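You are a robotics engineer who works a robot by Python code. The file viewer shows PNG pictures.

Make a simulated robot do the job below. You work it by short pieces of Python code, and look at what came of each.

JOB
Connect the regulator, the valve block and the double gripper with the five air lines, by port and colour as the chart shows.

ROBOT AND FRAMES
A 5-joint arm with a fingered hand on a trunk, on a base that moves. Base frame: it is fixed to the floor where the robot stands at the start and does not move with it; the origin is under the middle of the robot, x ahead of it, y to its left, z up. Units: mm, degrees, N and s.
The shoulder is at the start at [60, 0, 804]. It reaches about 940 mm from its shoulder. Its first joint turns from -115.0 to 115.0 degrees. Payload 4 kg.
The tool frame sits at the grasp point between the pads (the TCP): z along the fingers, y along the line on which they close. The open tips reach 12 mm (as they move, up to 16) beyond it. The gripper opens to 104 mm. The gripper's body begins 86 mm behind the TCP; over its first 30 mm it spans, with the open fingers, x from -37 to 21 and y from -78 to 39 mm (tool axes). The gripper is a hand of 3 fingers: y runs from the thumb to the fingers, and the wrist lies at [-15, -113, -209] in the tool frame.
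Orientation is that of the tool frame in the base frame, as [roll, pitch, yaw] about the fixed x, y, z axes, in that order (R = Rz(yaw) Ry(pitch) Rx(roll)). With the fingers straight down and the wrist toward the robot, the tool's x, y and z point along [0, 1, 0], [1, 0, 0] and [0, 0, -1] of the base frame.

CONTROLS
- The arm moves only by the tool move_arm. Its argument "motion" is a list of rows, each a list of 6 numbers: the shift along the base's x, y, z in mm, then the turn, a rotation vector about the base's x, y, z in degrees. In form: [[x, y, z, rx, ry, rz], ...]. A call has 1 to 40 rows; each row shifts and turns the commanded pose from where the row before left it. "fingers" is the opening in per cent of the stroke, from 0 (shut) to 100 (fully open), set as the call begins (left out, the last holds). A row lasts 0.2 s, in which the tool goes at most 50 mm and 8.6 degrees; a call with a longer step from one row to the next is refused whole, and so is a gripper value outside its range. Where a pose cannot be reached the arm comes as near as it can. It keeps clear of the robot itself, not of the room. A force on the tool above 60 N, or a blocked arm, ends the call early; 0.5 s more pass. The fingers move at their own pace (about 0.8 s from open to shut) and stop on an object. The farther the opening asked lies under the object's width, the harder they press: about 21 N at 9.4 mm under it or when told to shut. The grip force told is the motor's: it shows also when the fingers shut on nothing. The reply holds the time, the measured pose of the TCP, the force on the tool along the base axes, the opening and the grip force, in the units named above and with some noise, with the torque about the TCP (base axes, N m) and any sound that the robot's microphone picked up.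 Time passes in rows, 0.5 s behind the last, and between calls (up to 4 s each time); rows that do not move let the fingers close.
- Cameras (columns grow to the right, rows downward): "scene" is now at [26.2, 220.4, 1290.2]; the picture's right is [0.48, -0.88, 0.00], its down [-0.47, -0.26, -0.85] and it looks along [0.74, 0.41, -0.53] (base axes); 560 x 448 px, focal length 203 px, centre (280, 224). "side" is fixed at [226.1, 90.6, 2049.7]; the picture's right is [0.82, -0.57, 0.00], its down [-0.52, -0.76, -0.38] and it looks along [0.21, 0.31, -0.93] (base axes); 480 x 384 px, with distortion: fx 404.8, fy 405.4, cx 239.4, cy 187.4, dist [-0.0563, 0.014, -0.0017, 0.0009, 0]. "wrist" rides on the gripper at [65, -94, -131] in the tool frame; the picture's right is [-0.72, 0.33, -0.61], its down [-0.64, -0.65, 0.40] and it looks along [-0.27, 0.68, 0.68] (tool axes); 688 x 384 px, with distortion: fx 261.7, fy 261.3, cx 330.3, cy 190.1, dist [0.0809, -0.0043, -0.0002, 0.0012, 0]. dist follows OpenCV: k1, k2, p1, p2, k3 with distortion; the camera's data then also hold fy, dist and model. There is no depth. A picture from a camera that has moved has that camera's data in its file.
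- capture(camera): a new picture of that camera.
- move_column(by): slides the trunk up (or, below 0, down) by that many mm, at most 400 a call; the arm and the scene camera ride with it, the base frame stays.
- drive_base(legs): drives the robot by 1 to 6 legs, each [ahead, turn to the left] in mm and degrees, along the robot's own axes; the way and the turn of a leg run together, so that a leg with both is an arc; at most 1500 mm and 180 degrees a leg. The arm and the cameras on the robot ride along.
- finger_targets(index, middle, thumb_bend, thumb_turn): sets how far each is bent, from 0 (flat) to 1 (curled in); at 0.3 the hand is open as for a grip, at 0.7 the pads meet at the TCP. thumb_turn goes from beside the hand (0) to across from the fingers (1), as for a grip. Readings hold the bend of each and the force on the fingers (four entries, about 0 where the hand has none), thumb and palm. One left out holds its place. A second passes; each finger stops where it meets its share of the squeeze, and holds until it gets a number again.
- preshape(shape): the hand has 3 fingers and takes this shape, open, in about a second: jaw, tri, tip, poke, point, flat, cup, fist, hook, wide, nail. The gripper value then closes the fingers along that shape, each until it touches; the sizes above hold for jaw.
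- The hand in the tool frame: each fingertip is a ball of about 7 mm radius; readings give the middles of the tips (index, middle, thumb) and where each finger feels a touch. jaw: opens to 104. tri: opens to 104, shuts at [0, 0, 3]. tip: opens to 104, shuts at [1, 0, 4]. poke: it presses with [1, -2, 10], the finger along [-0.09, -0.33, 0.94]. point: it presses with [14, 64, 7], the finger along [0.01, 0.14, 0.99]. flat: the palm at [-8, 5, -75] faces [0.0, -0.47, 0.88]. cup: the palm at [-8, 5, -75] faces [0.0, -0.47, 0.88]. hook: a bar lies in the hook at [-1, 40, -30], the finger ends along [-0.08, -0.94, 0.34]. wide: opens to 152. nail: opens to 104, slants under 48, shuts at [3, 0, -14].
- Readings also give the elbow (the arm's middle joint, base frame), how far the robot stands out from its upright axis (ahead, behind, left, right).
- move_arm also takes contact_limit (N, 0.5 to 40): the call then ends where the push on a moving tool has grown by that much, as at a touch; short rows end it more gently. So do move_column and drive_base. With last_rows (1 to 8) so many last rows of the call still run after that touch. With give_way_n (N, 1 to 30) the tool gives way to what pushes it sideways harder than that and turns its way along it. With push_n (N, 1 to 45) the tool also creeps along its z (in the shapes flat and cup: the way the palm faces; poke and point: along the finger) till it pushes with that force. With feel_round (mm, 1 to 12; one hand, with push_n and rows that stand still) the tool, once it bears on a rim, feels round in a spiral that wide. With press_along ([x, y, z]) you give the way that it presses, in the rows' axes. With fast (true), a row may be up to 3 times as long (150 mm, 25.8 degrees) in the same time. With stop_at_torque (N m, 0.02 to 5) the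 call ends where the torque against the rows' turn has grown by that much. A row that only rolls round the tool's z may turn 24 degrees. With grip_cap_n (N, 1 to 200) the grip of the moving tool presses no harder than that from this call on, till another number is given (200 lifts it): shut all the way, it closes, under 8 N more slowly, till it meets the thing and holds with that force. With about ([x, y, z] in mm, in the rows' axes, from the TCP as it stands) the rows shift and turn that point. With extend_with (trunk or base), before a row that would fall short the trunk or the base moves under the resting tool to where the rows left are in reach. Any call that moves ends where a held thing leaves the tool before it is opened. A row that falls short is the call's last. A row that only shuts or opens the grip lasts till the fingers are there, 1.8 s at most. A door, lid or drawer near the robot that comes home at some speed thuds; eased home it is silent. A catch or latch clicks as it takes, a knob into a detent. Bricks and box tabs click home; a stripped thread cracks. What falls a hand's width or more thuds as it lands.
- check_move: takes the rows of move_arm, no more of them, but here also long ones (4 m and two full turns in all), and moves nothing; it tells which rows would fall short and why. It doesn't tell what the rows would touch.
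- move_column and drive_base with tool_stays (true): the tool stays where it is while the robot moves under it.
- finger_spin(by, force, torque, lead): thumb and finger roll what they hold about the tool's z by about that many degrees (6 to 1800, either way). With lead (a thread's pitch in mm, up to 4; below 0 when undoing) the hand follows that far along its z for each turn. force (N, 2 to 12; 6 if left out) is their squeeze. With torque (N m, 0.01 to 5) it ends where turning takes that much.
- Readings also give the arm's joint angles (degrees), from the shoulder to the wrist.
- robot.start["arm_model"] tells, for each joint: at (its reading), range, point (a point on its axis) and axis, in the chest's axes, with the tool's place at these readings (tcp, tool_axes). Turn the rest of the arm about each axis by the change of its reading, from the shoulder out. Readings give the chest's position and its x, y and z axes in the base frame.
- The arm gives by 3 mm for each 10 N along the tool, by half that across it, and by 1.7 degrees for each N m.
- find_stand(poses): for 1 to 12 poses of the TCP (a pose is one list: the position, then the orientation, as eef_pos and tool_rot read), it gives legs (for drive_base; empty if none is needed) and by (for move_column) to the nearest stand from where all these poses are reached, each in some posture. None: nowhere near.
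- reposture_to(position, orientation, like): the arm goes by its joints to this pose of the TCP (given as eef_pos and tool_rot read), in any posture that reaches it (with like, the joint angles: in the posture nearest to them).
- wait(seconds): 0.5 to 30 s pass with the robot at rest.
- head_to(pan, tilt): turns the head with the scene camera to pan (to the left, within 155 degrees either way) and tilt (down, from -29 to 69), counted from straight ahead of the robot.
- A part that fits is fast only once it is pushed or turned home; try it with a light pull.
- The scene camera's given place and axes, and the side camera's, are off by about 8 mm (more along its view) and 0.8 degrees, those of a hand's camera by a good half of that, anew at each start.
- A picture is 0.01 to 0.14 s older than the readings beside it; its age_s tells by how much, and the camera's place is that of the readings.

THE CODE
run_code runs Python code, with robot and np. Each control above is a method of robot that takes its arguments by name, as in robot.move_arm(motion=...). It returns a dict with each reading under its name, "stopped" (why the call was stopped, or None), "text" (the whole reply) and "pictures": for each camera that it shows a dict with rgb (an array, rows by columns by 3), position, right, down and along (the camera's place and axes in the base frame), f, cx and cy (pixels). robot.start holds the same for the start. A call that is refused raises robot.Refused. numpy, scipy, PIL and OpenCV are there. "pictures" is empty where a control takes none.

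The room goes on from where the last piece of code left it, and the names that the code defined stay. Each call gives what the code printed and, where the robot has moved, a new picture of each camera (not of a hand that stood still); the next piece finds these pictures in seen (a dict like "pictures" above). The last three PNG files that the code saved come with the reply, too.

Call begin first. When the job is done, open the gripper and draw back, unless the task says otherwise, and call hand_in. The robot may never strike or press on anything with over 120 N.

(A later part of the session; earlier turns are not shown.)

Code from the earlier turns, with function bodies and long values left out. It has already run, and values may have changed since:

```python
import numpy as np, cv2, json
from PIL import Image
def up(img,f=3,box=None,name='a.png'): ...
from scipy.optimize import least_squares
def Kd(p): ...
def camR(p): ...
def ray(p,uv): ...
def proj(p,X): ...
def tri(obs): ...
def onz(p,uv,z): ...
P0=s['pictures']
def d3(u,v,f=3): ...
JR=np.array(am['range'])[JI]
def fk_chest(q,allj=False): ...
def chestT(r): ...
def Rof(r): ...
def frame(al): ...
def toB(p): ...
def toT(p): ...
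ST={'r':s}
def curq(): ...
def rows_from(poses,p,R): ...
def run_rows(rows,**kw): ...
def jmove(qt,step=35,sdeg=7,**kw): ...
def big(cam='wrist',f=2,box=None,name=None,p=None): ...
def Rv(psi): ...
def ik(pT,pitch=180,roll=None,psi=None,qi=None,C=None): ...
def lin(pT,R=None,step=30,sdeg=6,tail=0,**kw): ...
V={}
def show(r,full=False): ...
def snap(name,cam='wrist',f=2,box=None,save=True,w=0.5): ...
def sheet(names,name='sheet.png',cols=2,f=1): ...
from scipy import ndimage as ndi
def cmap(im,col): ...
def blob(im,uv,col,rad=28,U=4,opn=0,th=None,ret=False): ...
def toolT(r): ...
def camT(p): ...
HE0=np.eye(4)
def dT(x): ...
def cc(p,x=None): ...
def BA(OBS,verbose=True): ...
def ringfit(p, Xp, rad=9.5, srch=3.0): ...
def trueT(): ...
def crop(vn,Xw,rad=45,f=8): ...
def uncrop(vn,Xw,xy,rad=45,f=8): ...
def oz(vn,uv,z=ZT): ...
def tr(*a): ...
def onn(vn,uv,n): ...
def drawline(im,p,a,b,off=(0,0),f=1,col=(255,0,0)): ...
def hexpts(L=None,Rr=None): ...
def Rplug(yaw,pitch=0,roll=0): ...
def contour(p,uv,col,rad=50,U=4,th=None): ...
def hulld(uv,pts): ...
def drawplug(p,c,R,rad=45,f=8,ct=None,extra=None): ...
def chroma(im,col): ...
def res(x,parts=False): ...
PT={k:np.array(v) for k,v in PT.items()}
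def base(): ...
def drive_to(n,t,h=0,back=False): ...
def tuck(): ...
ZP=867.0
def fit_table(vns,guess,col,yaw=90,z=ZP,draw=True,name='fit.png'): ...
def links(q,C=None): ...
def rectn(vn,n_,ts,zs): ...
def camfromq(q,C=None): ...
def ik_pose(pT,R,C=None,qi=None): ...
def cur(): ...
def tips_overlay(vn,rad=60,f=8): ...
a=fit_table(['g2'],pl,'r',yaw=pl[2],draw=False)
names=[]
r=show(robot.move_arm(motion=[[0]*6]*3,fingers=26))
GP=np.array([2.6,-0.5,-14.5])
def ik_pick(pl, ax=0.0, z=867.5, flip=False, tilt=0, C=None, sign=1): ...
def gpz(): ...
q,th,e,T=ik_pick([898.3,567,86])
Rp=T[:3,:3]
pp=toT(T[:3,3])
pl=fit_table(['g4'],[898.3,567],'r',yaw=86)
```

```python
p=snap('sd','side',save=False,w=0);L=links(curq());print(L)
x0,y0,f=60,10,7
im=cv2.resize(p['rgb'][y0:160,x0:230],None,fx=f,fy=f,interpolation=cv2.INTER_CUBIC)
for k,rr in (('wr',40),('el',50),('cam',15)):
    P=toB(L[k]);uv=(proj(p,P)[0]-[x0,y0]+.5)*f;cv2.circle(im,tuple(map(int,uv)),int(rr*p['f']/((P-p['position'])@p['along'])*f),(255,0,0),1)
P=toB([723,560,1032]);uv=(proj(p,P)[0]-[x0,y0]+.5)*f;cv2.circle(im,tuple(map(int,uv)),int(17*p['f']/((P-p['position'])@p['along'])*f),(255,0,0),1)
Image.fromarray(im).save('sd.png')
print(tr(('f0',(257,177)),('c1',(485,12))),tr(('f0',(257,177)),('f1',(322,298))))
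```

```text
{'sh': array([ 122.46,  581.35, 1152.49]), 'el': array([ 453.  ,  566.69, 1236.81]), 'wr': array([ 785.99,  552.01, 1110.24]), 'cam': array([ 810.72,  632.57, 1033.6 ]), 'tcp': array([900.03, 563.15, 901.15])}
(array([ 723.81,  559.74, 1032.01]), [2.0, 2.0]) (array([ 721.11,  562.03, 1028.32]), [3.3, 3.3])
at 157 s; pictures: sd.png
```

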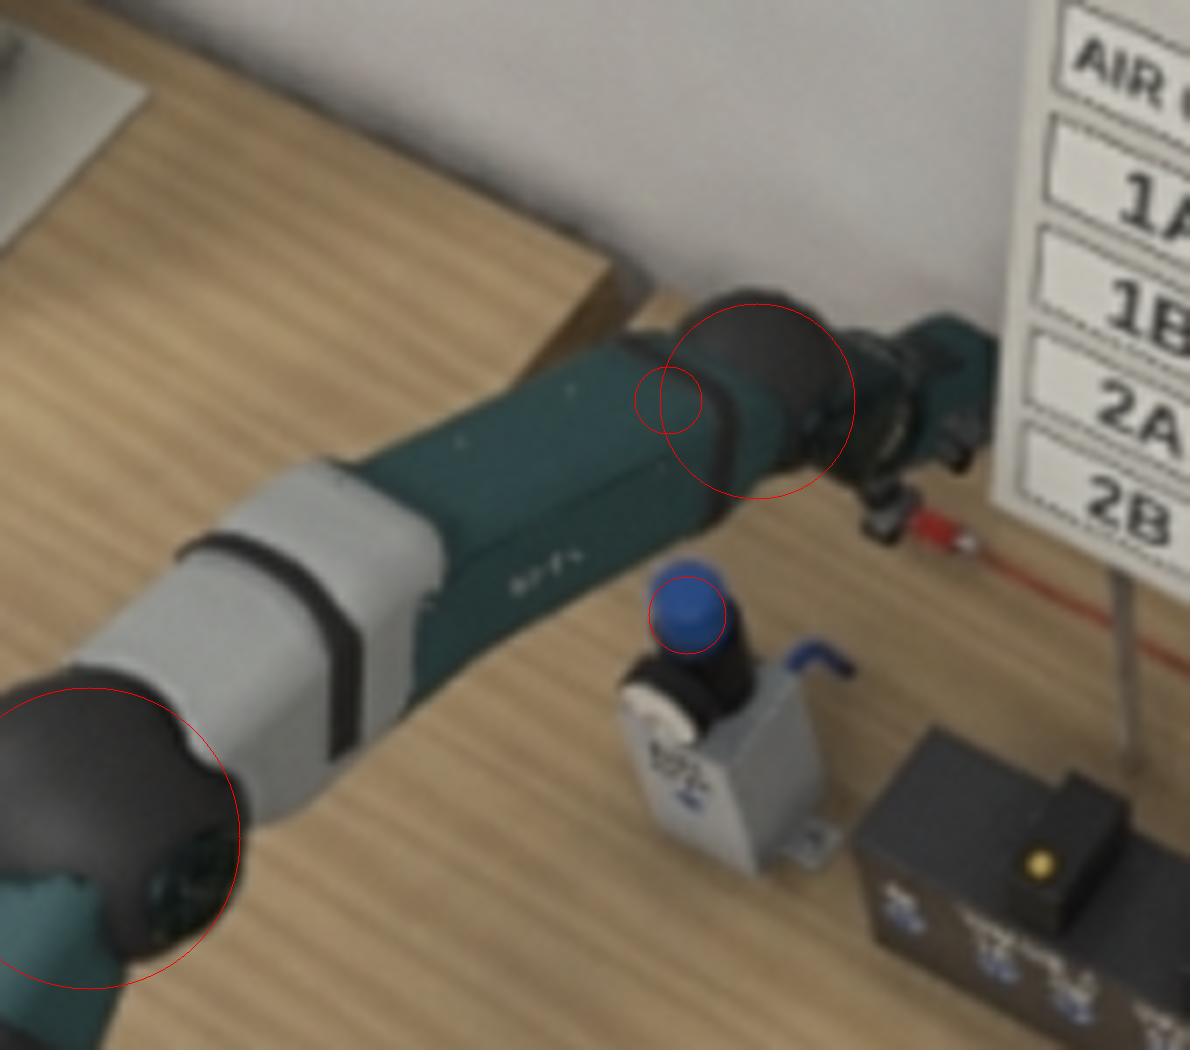

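```python
lin([895,565,950],step=15)
show(robot.drive_base(legs=[[16,0]],tool_stays=True));show(robot.move_column(by=45,tool_stays=True));print(base())
pl=np.array([898.6,566.3,89.5])
q,th,e,T=ik_pick(pl,tilt=-3);Rp=T[:3,:3];pp=toT(T[:3,3]);L=links(q);print(q,th,e,L)
d=(L['wr']-L['el'])[[0,2]];d/=np.linalg.norm(d);v=np.array([740,1032])-L['wr'][[0,2]];print('clear',abs(d[0]*v[1]-d[1]*v[0]))
lin(pp+[0,0,45],R=Rp,step=8,contact_limit=3)
snap('g4',save=False);pl=fit_table(['g4'],pl,'r',yaw=89)
q,th,e,T=ik_pick(pl,tilt=-3);Rp=T[:3,:3];pp=toT(T[:3,3])
lin(pp+[0,0,16],R=Rp,step=6,contact_limit=3);print(gpz())
snap('g5',save=False)
sheet([tips_overlay('g5',f=8)],'tips.png',cols=1)
```

```text
t159 tcp(ntz) [895.46 566.23 948.7 ] F [ 0.04 -1.12 -0.6 ] op 26.1 gf 0.0 q [-3.2 63.4 50.8 28.8  1.9] stop: None
t160 tcp(ntz) [894.26 567.22 950.  ] F [-0.2   0.53  0.4 ] op 26.1 gf 0.0 q [-3.3 59.6 58.3 25.2  2. ] stop: None
t161 tcp(ntz) [894.36 566.95 948.9 ] F [-0.18  0.08  0.3 ] op 26.1 gf 0.1 q [-3.3 63.6 57.8 21.6  2. ] stop: None
[  77.57  585.28   -5.53 1193.  ]
[-3.3  78.07 44.32 23.59 -2.17] -1.219213149396433 [ 0. -0.  0.  0.  0.] {'sh': array([ 137.29,  579.39, 1193.09]), 'el': array([ 476.78,  566.11, 1226.58]), 'wr': array([ 795.92,  553.69, 1068.15]), 'cam': array([811.67, 632.48, 987.43]), 'tcp': array([898.32, 563.39, 853.05])}
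clear 57.24915414991711
t164 tcp(ntz) [899.22 564.83 898.9 ] F [ 0.61  0.6  -0.2 ] op 26.1 gf 0.1 q [-3.3 72.2 48.2 25.6 -1.9] stop: None
plug [897.28 567.74  90.77] med res 0.33
t166 tcp(ntz) [899.42 564.3  867.4 ] F [ 0.13  0.05 -0.2 ] op 26.1 gf 0.0 q [-3.4 75.7 46.6 23.5 -3.8] stop: None
[898.63 566.82 881.  ]
at 166 s; pictures: scene, wrist, side, fit.png, tips.png
```

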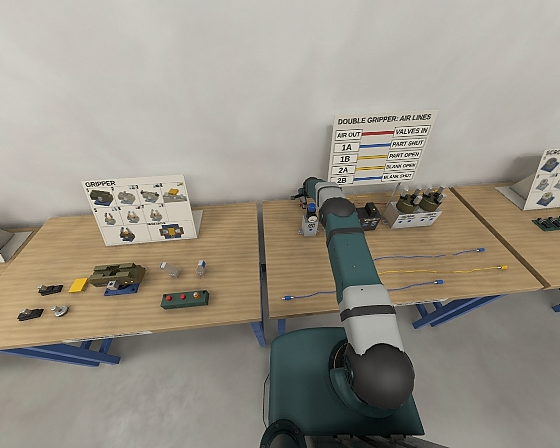

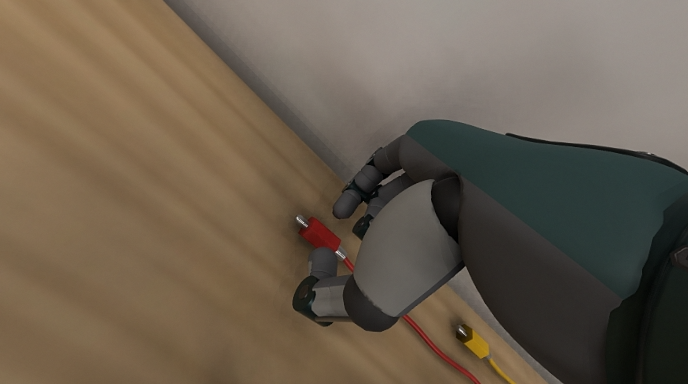

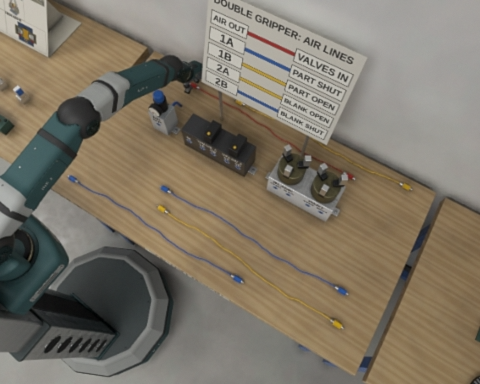

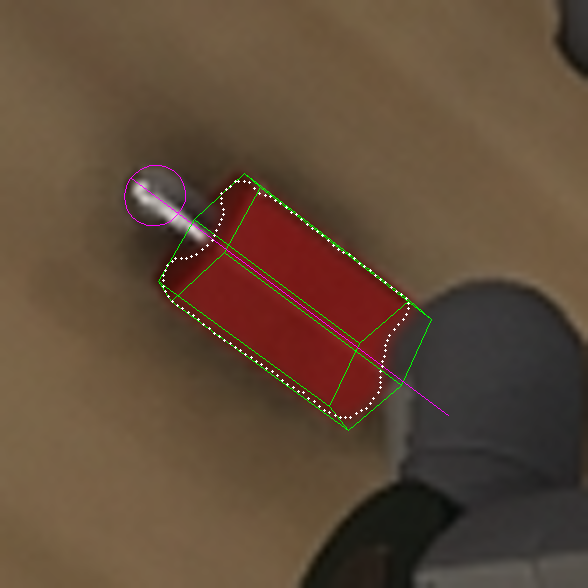

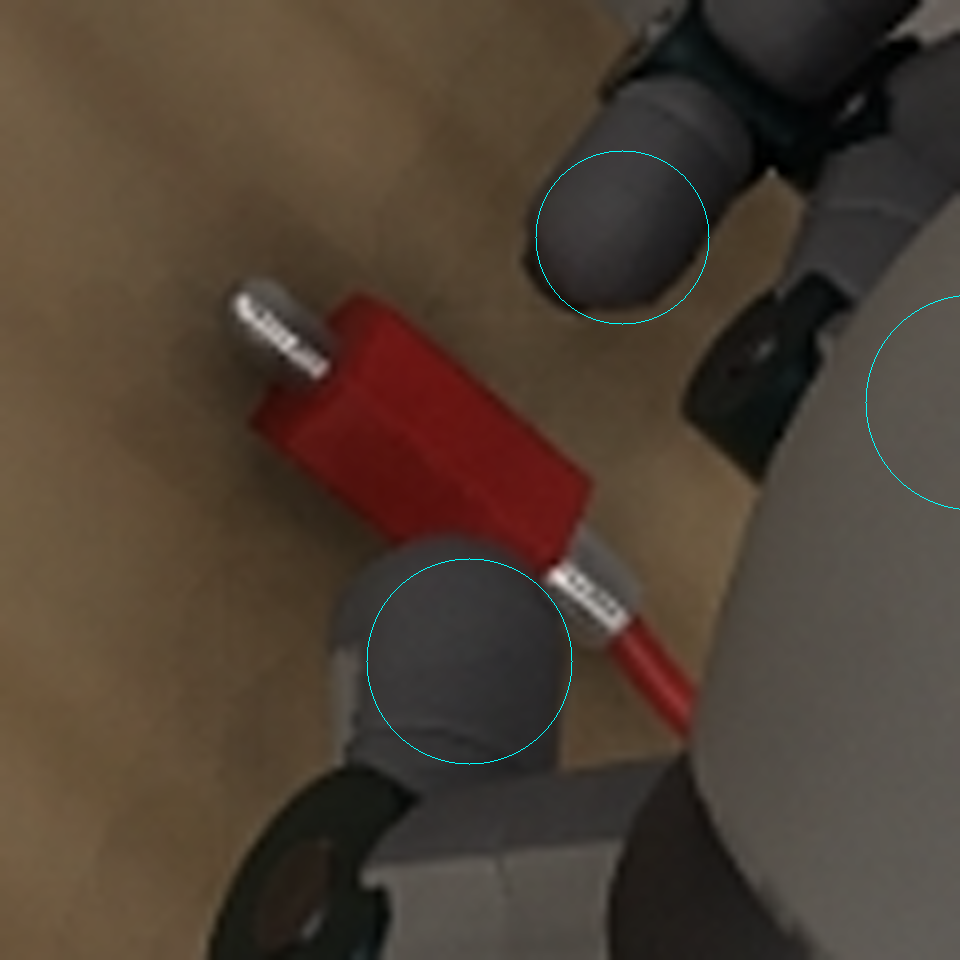

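```python
pl=fit_table(['g5'],pl,'r',yaw=90,draw=False)
g=gpz();p0=toT(cur()[0]);lin(p0+[pl[0]-g[0],pl[1]-g[1],-3],step=4)
r=show(robot.move_arm(motion=[[0,0,-1.2,0,0,0]]*13,contact_limit=2.5));print(gpz(),r['finger forces'],r['fingertips'])
snap('g6',save=False,w=0)
r=show(robot.move_arm(motion=[[0]*6]*4,fingers=0,grip_cap_n=6,push_n=3));print(gpz(),r['finger forces'],r['fingertips'])
snap('g7',save=False)
sheet([tips_overlay('g6',f=6),tips_overlay('g7',f=6)],'tips.png')
```

```text
plug [897.64 567.77  92.68] med res 0.74
t167 tcp(ntz) [896.64 564.25 864.2 ] F [-0.52 -0.42 -0.3 ] op 26.1 gf 0.1 q [-3.4 76.  46.7 23.1 -3.8] stop: None
t170 tcp(ntz) [896.04 563.43 855.3 ] F [-0.72  0.11  0.6 ] op 27.2 gf 0.1 q [-3.4 77.3 45.7 22.7 -3.8] stop: stopped in row 12: the force on the tool changed by as much as was asked; the commanded pose now lies on the row's line, as far along as the tool got
   >> touch: [[5.7, 16.5, -7.9], -, -]
   >> stopped in row 12: the force on the tool changed by as much as was asked; the commanded pose now lies on the row's line, as far along as the tool got
[896.89 566.63 869.16] [0.7, 0.0, 0.0, 0.0, 0.0, 0.1] [[1.9, 20.7, -14.0], [-7.7, -3.9, -47.5], [2.2, -22.4, -15.7]]
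t172 tcp(ntz) [896.25 563.88 855.2 ] F [-1.74 -1.4   2.9 ] op 10.2 gf 5.5 q [-3.4 77.5 45.5 22.8 -3.7] stop: None
   >> mean force: [-0.55, -0.99, 3.39]
   >> touch: [[4.7, 6.7, -12.7], -, [2.5, -9.0, -12.8]]
[897.12 567.05 868.98] [6.4, 0.0, 0.0, 0.0, 6.6, 0.1] [[2.8, 11.5, -14.1], [-7.4, -3.3, -58.0], [2.9, -14.4, -15.0]]
at 173 s; pictures: scene, wrist, side, tips.png
```

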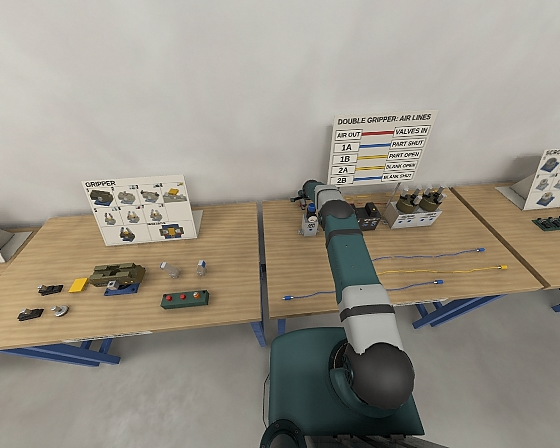

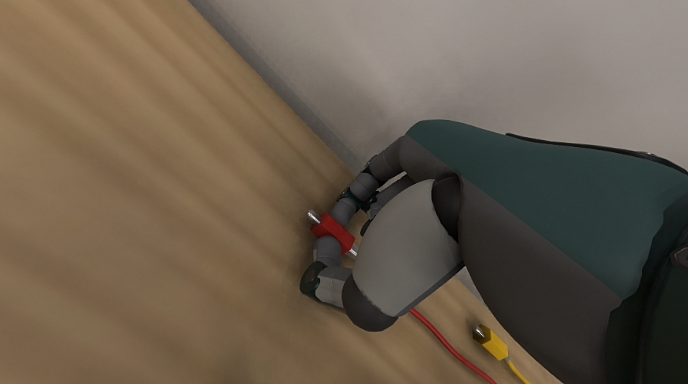

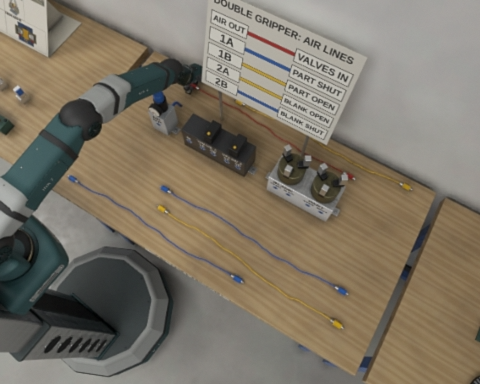

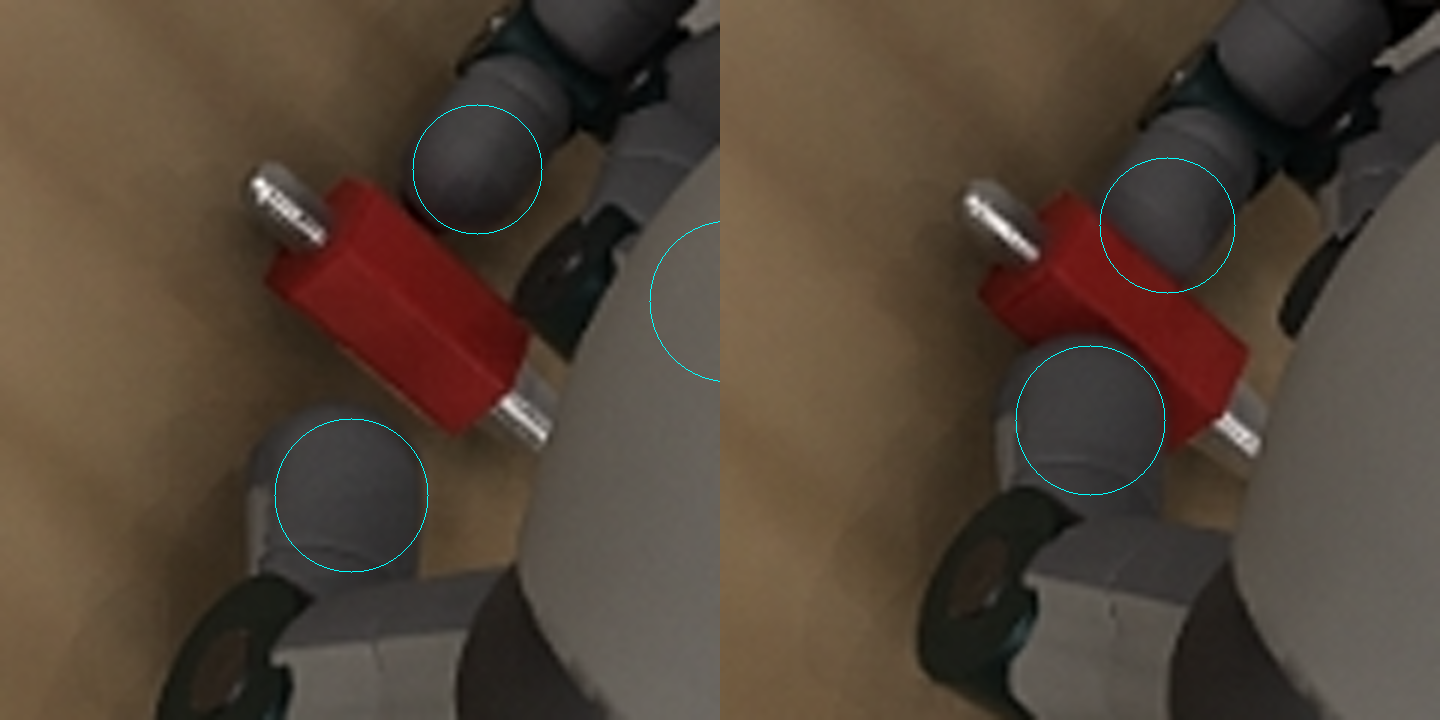

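```python
r=show(robot.move_arm(motion=[[0,0,4,0,0,0]]*2+[[0,0,8,0,0,0]]*4));print(gpz(),r['finger forces'],r['fingertips'])
snap('g8',save=False)
r=show(robot.move_arm(motion=[[0]*6]*3,fingers=0,grip_cap_n=12));print(gpz(),r['finger forces'],r['fingertips'])
snap('g9',save=False)
sheet([tips_overlay('g8',f=6),tips_overlay('g9',f=6)],'tips.png')
```

```text
t174 tcp(ntz) [897.62 563.03 891.8 ] F [-0.92  0.64 -0.8 ] op 9.0 gf 6.0 q [-3.3 72.5 48.9 24.4 -3.8] stop: None
   >> touch: [[3.5, 5.8, -13.8], -, [3.0, -7.9, -13.9]]
[897.9  566.76 907.08] [5.6, 0.1, 0.0, 0.1, 5.7, 0.0] [[3.1, 10.5, -14.0], [-7.9, -2.7, -58.6], [2.9, -14.4, -15.0]]
t175 tcp(ntz) [897.75 563.3  891.4 ] F [ 0.52 -0.79  0.2 ] op 7.7 gf 11.8 q [-3.4 72.6 48.8 24.5 -3.8] stop: None
   >> mean force: [0.03, -0.18, 0.06]
   >> touch: [[1.8, 5.0, -12.8], -, [3.3, -8.7, -14.4]]
[897.89 566.96 906.59] [11.8, 0.0, 0.1, 0.1, 11.7, 0.1] [[3.6, 9.7, -13.0], [-7.9, -2.7, -58.6], [2.9, -14.4, -15.0]]
at 176 s; pictures: scene, wrist, side, tips.png
```

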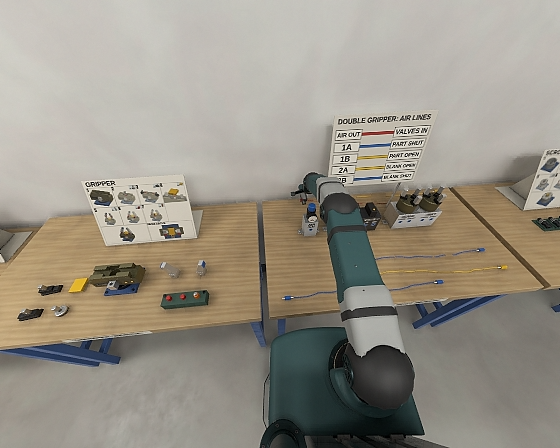

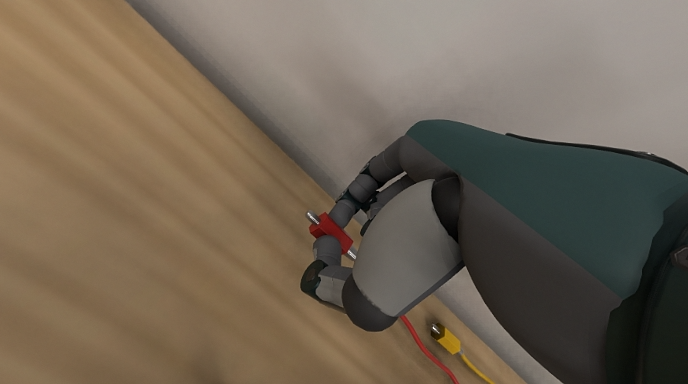

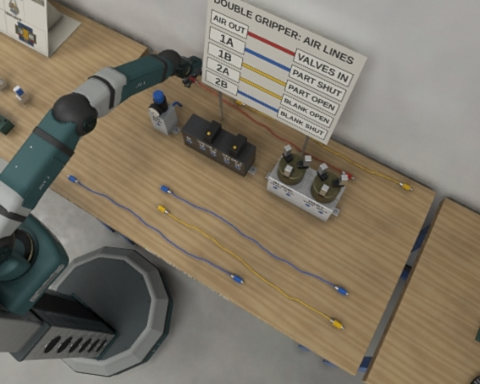

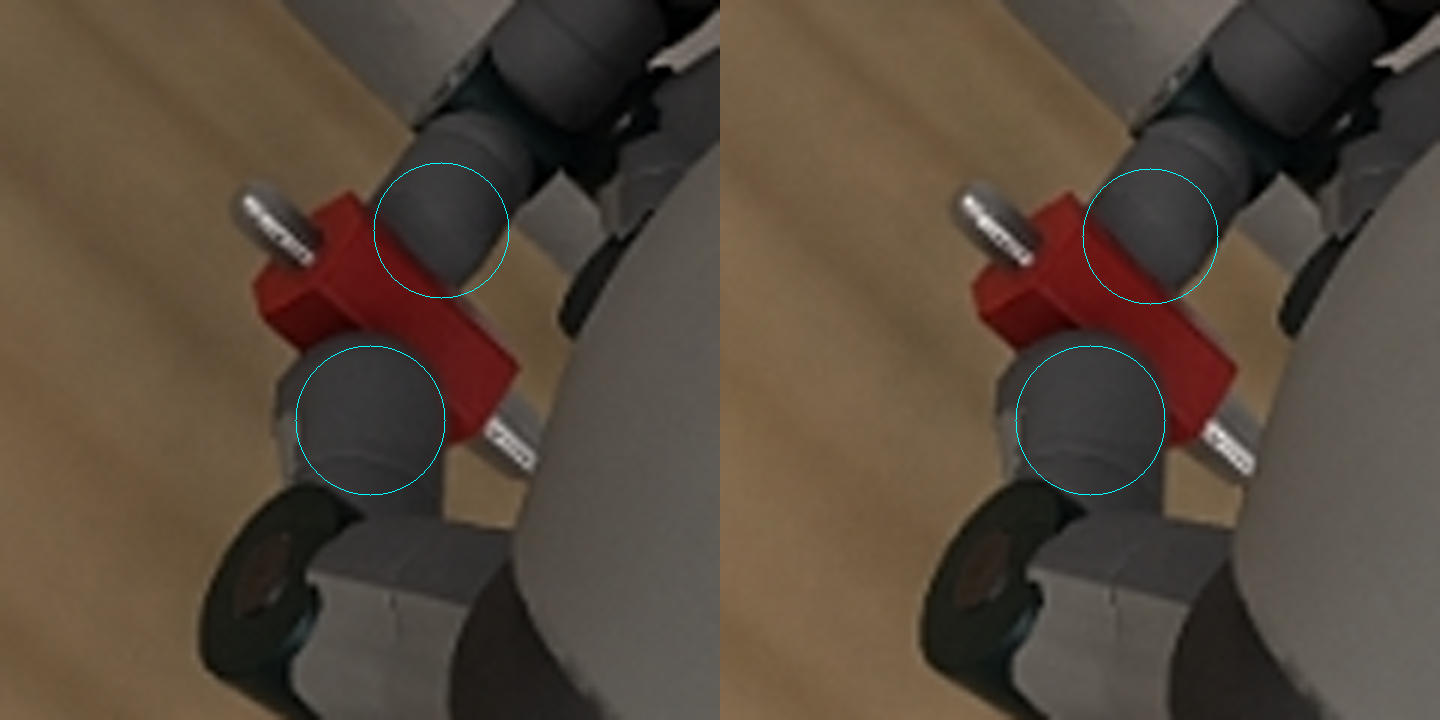

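```python
import time
def path(wps,step=25,sdeg=6,**kw):
    # wps: (n,t,z,pitch,roll) of the TCP; straight lines, always on the arm's reachable set
    C=chestT(ST['r']);q=curq();T=C@fk_chest(q);a=np.r_[toT(T[:3,3]),q[1]+q[2]+q[3],q[4]];poses=[];qs=[]
    for w in wps:
        w=np.array([a[i] if x is None else x for i,x in enumerate(w)],float)
        n=int(max(1,np.ceil(np.linalg.norm(w[:3]-a[:3])/step),np.ceil((abs(w[3]-a[3])+abs(w[4]-a[4])+np.linalg.norm(w[:2]-a[:2])/7)/sdeg)))
        for k in range(1,n+1):
            u=a+(w-a)*k/n;q=ik(u[:3],pitch=u[3],roll=u[4],qi=q);Tk=C@fk_chest(q);poses.append((Tk[:3,3],Tk[:3,:3]));qs.append(q)
        a=w
    if kw.pop('dry',False): return np.array(qs)
    return run_rows(rows_from(poses,T[:3,3],T[:3,:3]),**kw)
t0=time.time()
r=path([(890,575,1000,None,None),(880,600,1180,None,None)],step=10,contact_limit=4);print(time.time()-t0)
```

```text
t188 tcp(ntz) [ 880.8   600.46 1182.6 ] F [-0.04 -0.09  0.4 ] op 7.2 gf 12.7 q [-6.1 50.1 43.5 52.2 -3.7] stop: None
   >> touch: [[2.0, 4.8, -11.7], -, [3.0, -8.8, -13.9]]
15.198375225067139
at 188 s; pictures: scene, wrist, side
```

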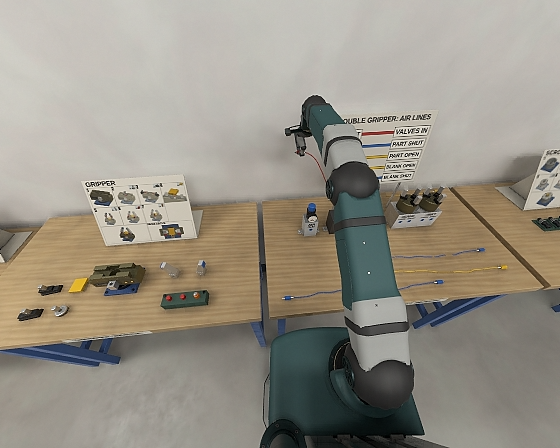

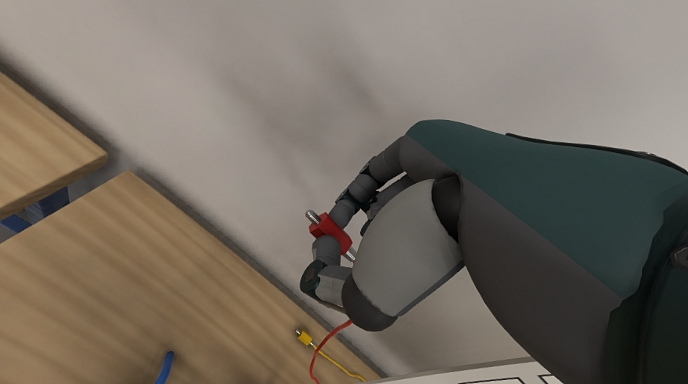

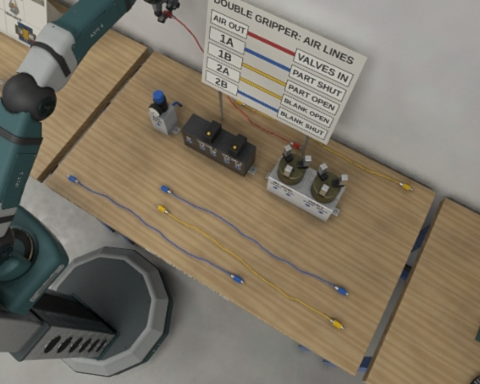

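```python
r=path([(880,700,1200,None,None)],step=10,contact_limit=4)
r=show(robot.move_column(by=200,contact_limit=4));print(base())
p=snap('sd','side',f=4,box=(60,0,330,200))
```

```text
t193 tcp(ntz) [ 880.74  699.84 1199.9 ] F [-1.33  0.94 -1.  ] op 7.2 gf 12.1 q [-13.7  54.8  32.1  59.1  -3.8] stop: None
   >> touch: [[1.1, 5.2, -11.2], -, [1.8, -9.0, -14.0]]
t206 tcp(ntz) [ 881.25  700.93 1398.7 ] F [ 0.2  -0.53  0.4 ] op 7.3 gf 11.7 q [-13.8  54.8  32.4  58.8  -3.8] stop: None
   >> touch: [[2.2, 5.4, -11.7], -, [2.9, -9.2, -14.2]]
[  78.27  585.84   -5.53 1394.1 ]
at 206 s; pictures: scene, wrist, side, sd.png
```

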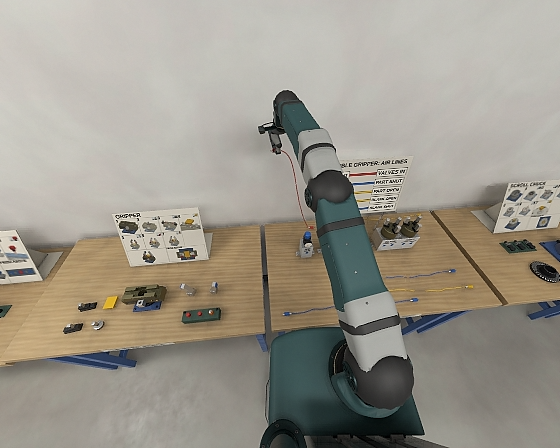

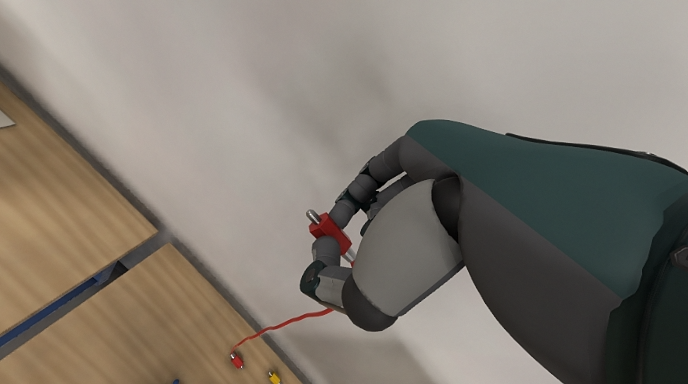

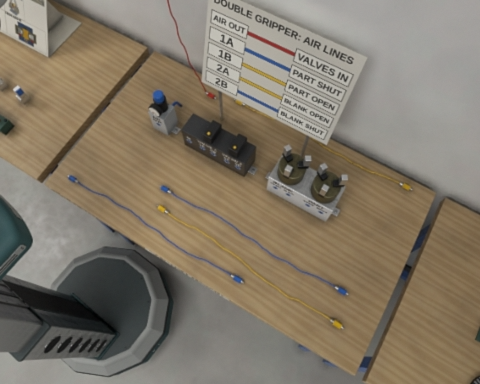

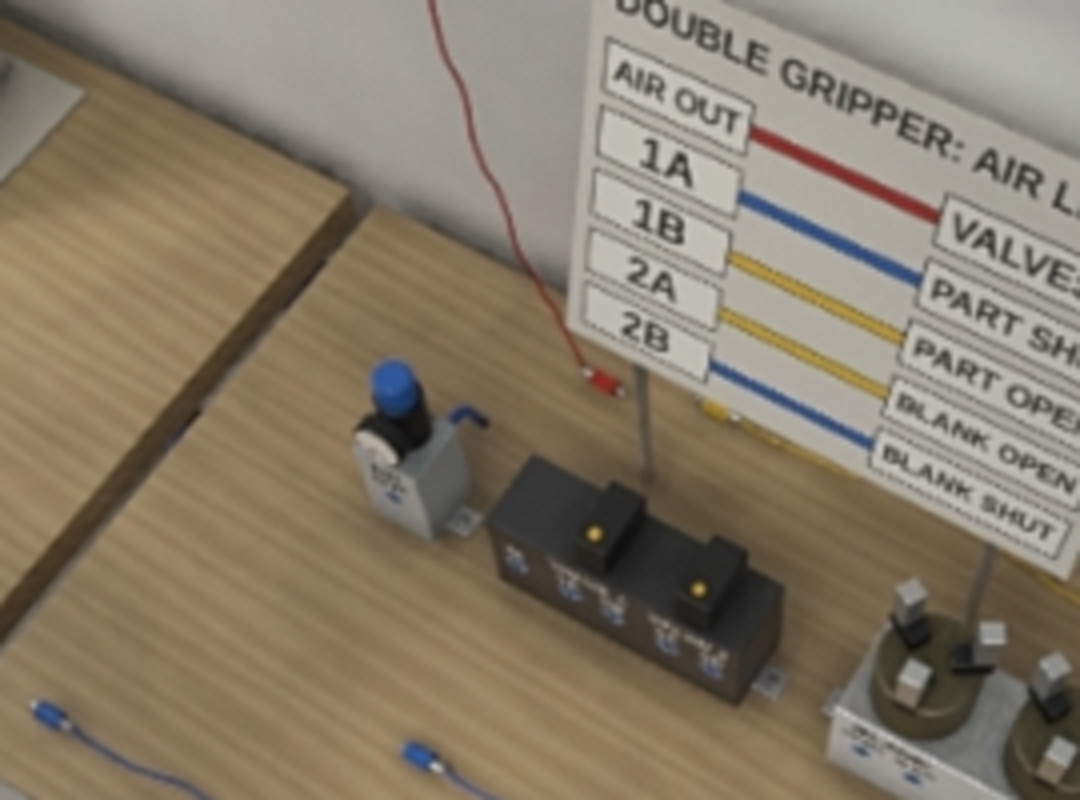

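```python
r=path([(865,770,1420,None,None)],step=10,contact_limit=4)
r=show(robot.move_column(by=70,contact_limit=4));print(base())
p=snap('sd','side',f=4,box=(60,0,330,200),w=1.5)
```

```text
t210 tcp(ntz) [ 865.14  768.94 1421.6 ] F [ 0.31 -0.03  0.2 ] op 7.3 gf 12.0 q [-19.1  56.9  24.8  64.4  -3.9] stop: None
   >> touch: [[1.6, 5.1, -12.1], -, [2.3, -9.2, -13.7]]
t215 tcp(ntz) [ 865.3   769.75 1491.1 ] F [-0.86 -0.92 -0.7 ] op 7.3 gf 12.1 q [-19.2  57.2  24.   64.9  -3.8] stop: None
   >> touch: [[2.4, 5.1, -11.6], -, [2.2, -9.4, -13.8]]
[  77.28  586.08   -5.53 1462.7 ]
at 216 s; pictures: scene, wrist, side, sd.png
```

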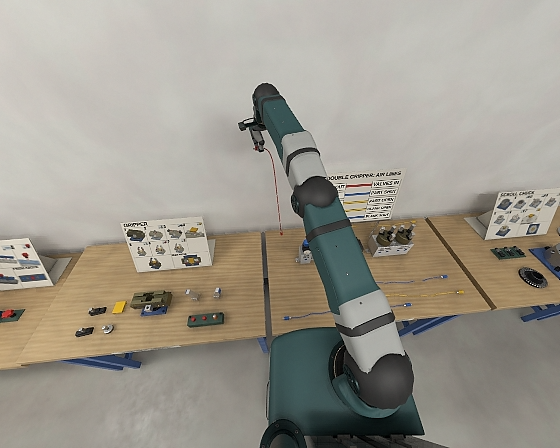

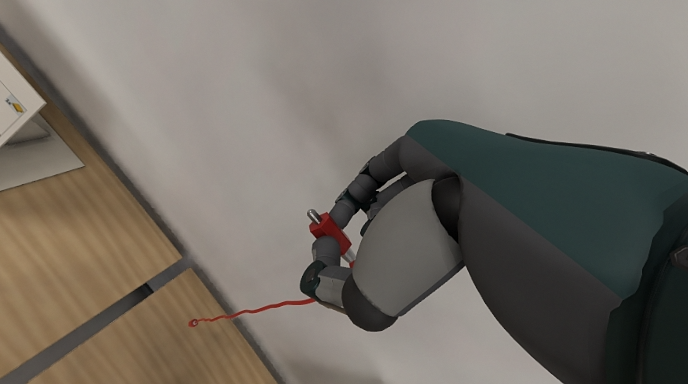

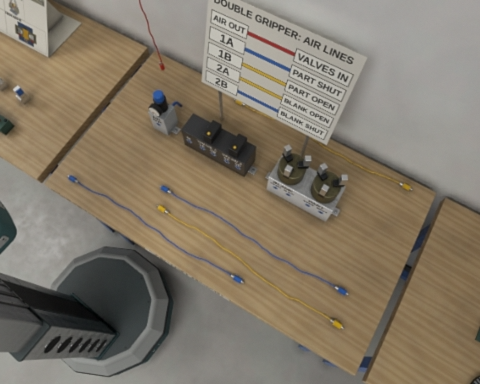

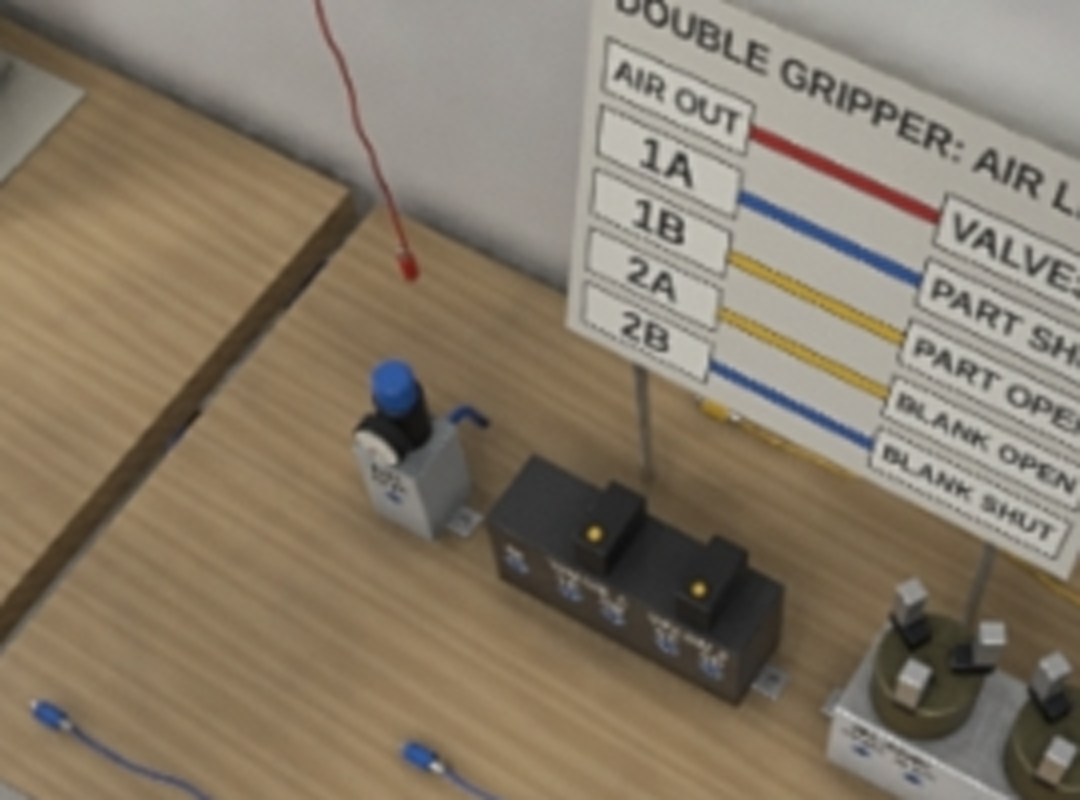

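```python
r=path([(700,790,1491,None,None),(480,790,1491,None,None)],step=12)
snap('h0',w=2,save=False);snap('hs','side',save=False,w=0)
def findcol(p,col,box=None,th=None,minar=12):
    c=chroma(p['rgb'],col);m=(c>(th or {'r':32,'y':42,'b':8}[col])).astype(np.uint8)
    m=cv2.morphologyEx(m,cv2.MORPH_OPEN,np.ones((3,3),np.uint8));L,n=ndi.label(m)
    return [(np.round(np.array(ndi.center_of_mass(L==k))[::-1],1).tolist(),int((L==k).sum())) for k in range(1,n+1) if (L==k).sum()>=minar]
print(findcol(V['h0'],'r'),findcol(V['hs'],'r'))
```

```text
t228 tcp(ntz) [ 480.35  790.93 1491.9 ] F [-0.34  0.7   0.2 ] op 7.1 gf 11.9 q [-35.2 -13.6 124.9  34.5  -3.9] stop: None
   >> touch: [[3.6, 5.4, -12.9], -, [3.0, -9.7, -14.2]]
[([67.2, 152.0], 81), ([75.8, 174.0], 79), ([329.1, 229.8], 624), ([350.0, 263.5], 12), ([281.6, 297.0], 155), ([249.0, 303.0], 15)] []
at 230 s; pictures: scene, wrist, side
```

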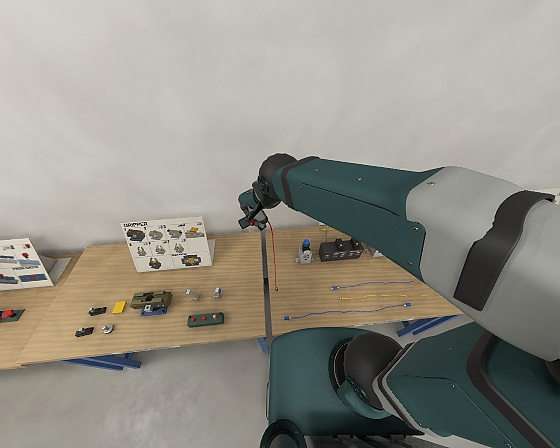

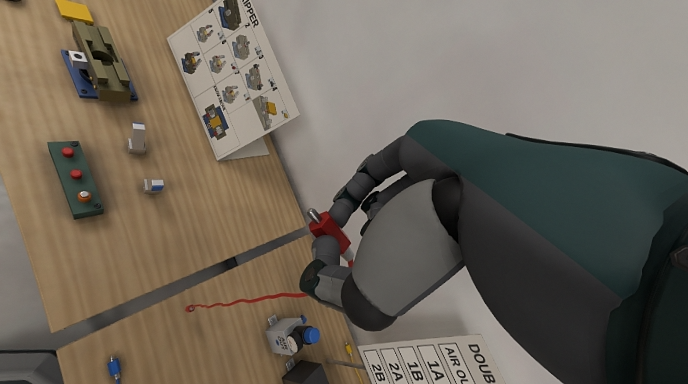

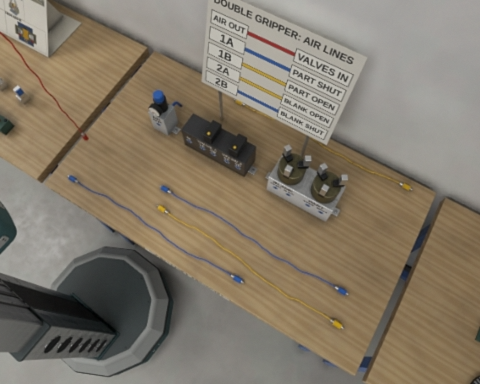

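```python
known=[((494,568),[524.6,431.5,867]),((484,627),[466,401.3,867]),((1024,872),[528,-182.5,867]),((1013,973),[440,-209.5,867]),((584,259),[898.3,564.7,867]),((1217,560),[924,-222,867]),((462,155),[948,782,860]),((1305,580),[950,-316,860]),((626,400),[707.2,373.9,996]),((704,442),[707,282.7,996]),((568,424),PT['IN']),((962,637),PT['PS'])]
o=least_squares(lambda x:np.r_[np.concatenate([proj(cc(P0['side'],x),toB(P))[0]-d3(*uv) for uv,P in known]),x[:3]/30,x[3:]/3],np.zeros(6),loss='soft_l1');DS=o.x;print(DS,np.abs(o.fun).max())
def cs_(p): return cc(p,DS)
def sidepos(uv,z=ZP): return toT(onz(cs_(P0['side']),uv,z))
print(sidepos(d3(217,537)),sidepos(d3(712,837)),sidepos(d3(130,545),860),sidepos(d3(1068,1122),860))
P,e=tri([(cc('h0'),(190,308)),(cs_(V['hs']),(85.5,137))]);print(toT(P),e,gpz())
```

```text
[-6.36 -0.24  0.78 -0.31  0.26 -0.05] 2.0362579579567353
[400.64 706.48 867.  ] [402.38  92.06 867.  ] [345.4  786.33 860.  ] [ 346.84 -316.18  860.  ]
[533.05 741.36 902.85] [0.6, 0.6] [ 480.57  792.87 1507.1 ]
at 232 s; pictures: none, as the robot has not moved
```

```python
r=path([(510,790,1491,160,20)],step=10)
show(robot.move_column(by=-170,tool_stays=True))
snap('h0',w=2,save=False);snap('hs','side',save=False,w=0)
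r=path([(510,785,1465,160,20),(510,610,1300,160,3)],step=10)
snap('h1','side',f=4,box=(20,60,290,260))
```

```text
t234 tcp(ntz) [ 510.39  789.03 1488.8 ] F [-0.23  0.22  0.  ] op 7.0 gf 12.0 q [-31.3  -1.8 111.1  50.9  20.1] stop: None
   >> touch: [[3.9, 5.2, -13.3], -, [4.0, -9.1, -13.9]]
t238 tcp(ntz) [ 510.    788.88 1489.2 ] F [ 0.  0. -1.] op 7.0 gf 11.8 q [-31.4  -1.7  83.8  78.1  19.9] stop: None
   >> touch: [[4.0, 5.3, -13.4], -, [4.6, -9.0, -13.5]]
t246 tcp(ntz) [ 508.19  611.36 1297.2 ] F [-1.18 -0.89 -0.6 ] op 7.0 gf 12.1 q [ -7.6  -9.3 122.4  46.7   2.8] stop: None
   >> touch: [[3.0, 5.6, -13.5], -, [4.1, -8.2, -13.8]]
at 246 s; pictures: scene, wrist, side, h1.png
```

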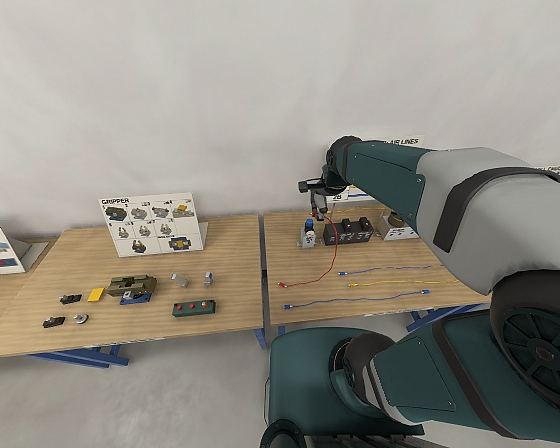

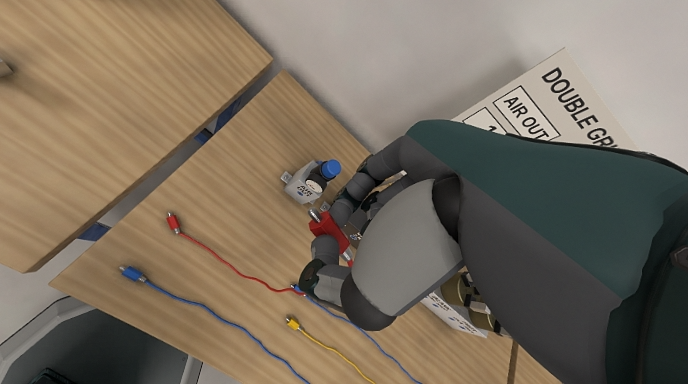

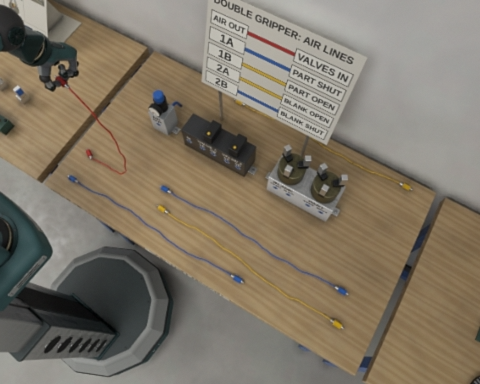

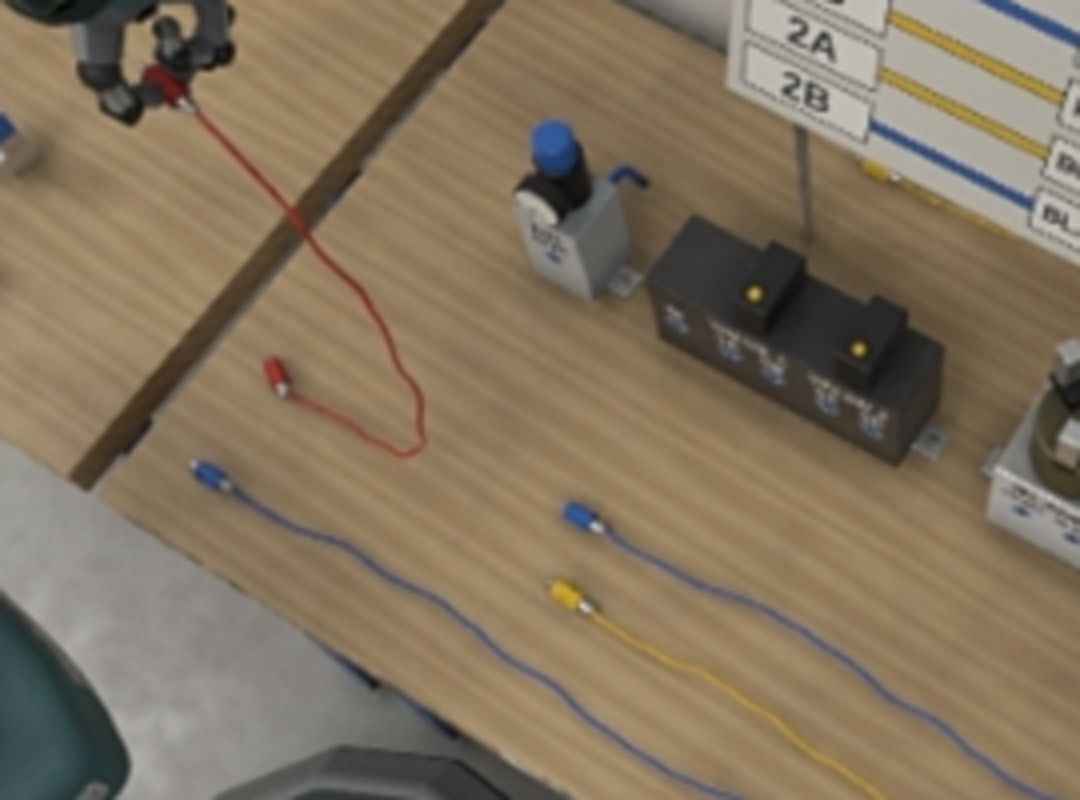

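```python
show(robot.move_column(by=-170,tool_stays=True))
r=path([(570,580,1220,160,0),(610,620,1120,155,0),(610,700,960,150,-10)],step=10)
snap('h1','side',f=4,box=(20,60,290,260))
for yaw in (90,80,70): print(yaw,ik_pick([610,700,yaw])[:3])
```

```text
t249 tcp(ntz) [ 508.05  610.1  1298.8 ] F [-0.43  0.75  0.1 ] op 7.0 gf 12.1 q [ -7.6 -10.6 118.5  51.9   3.2] stop: None
   >> touch: [[2.9, 4.1, -13.8], -, [4.8, -8.9, -13.7]]
   >> out of reach, approached as far as the arm can: row 1
t258 tcp(ntz) [607.29 698.79 958.8 ] F [-0.06  0.36  0.1 ] op 7.0 gf 11.6 q [-18.7  39.6 120.7 -10.4 -10.1] stop: None
   >> touch: [[2.6, 5.3, -12.7], -, [3.8, -8.7, -14.4]]
90 (array([-16.98,  58.91, 117.86, -34.66,  14.39]), np.float64(8.777919554731588), array([ 0., -0.,  0., -0., -0.]))
80 (array([-16.5 ,  60.08, 119.07, -39.28,  26.62]), np.float64(16.786093628516245), array([ 0., -0.,  0., -0., -0.]))
70 (array([-16.15,  62.42, 120.5 , -47.3 ,  39.63]), np.float64(26.490952592091002), array([ 0.,  0.,  0., -0.,  0.]))
at 259 s; pictures: scene, wrist, side, h1.png
```

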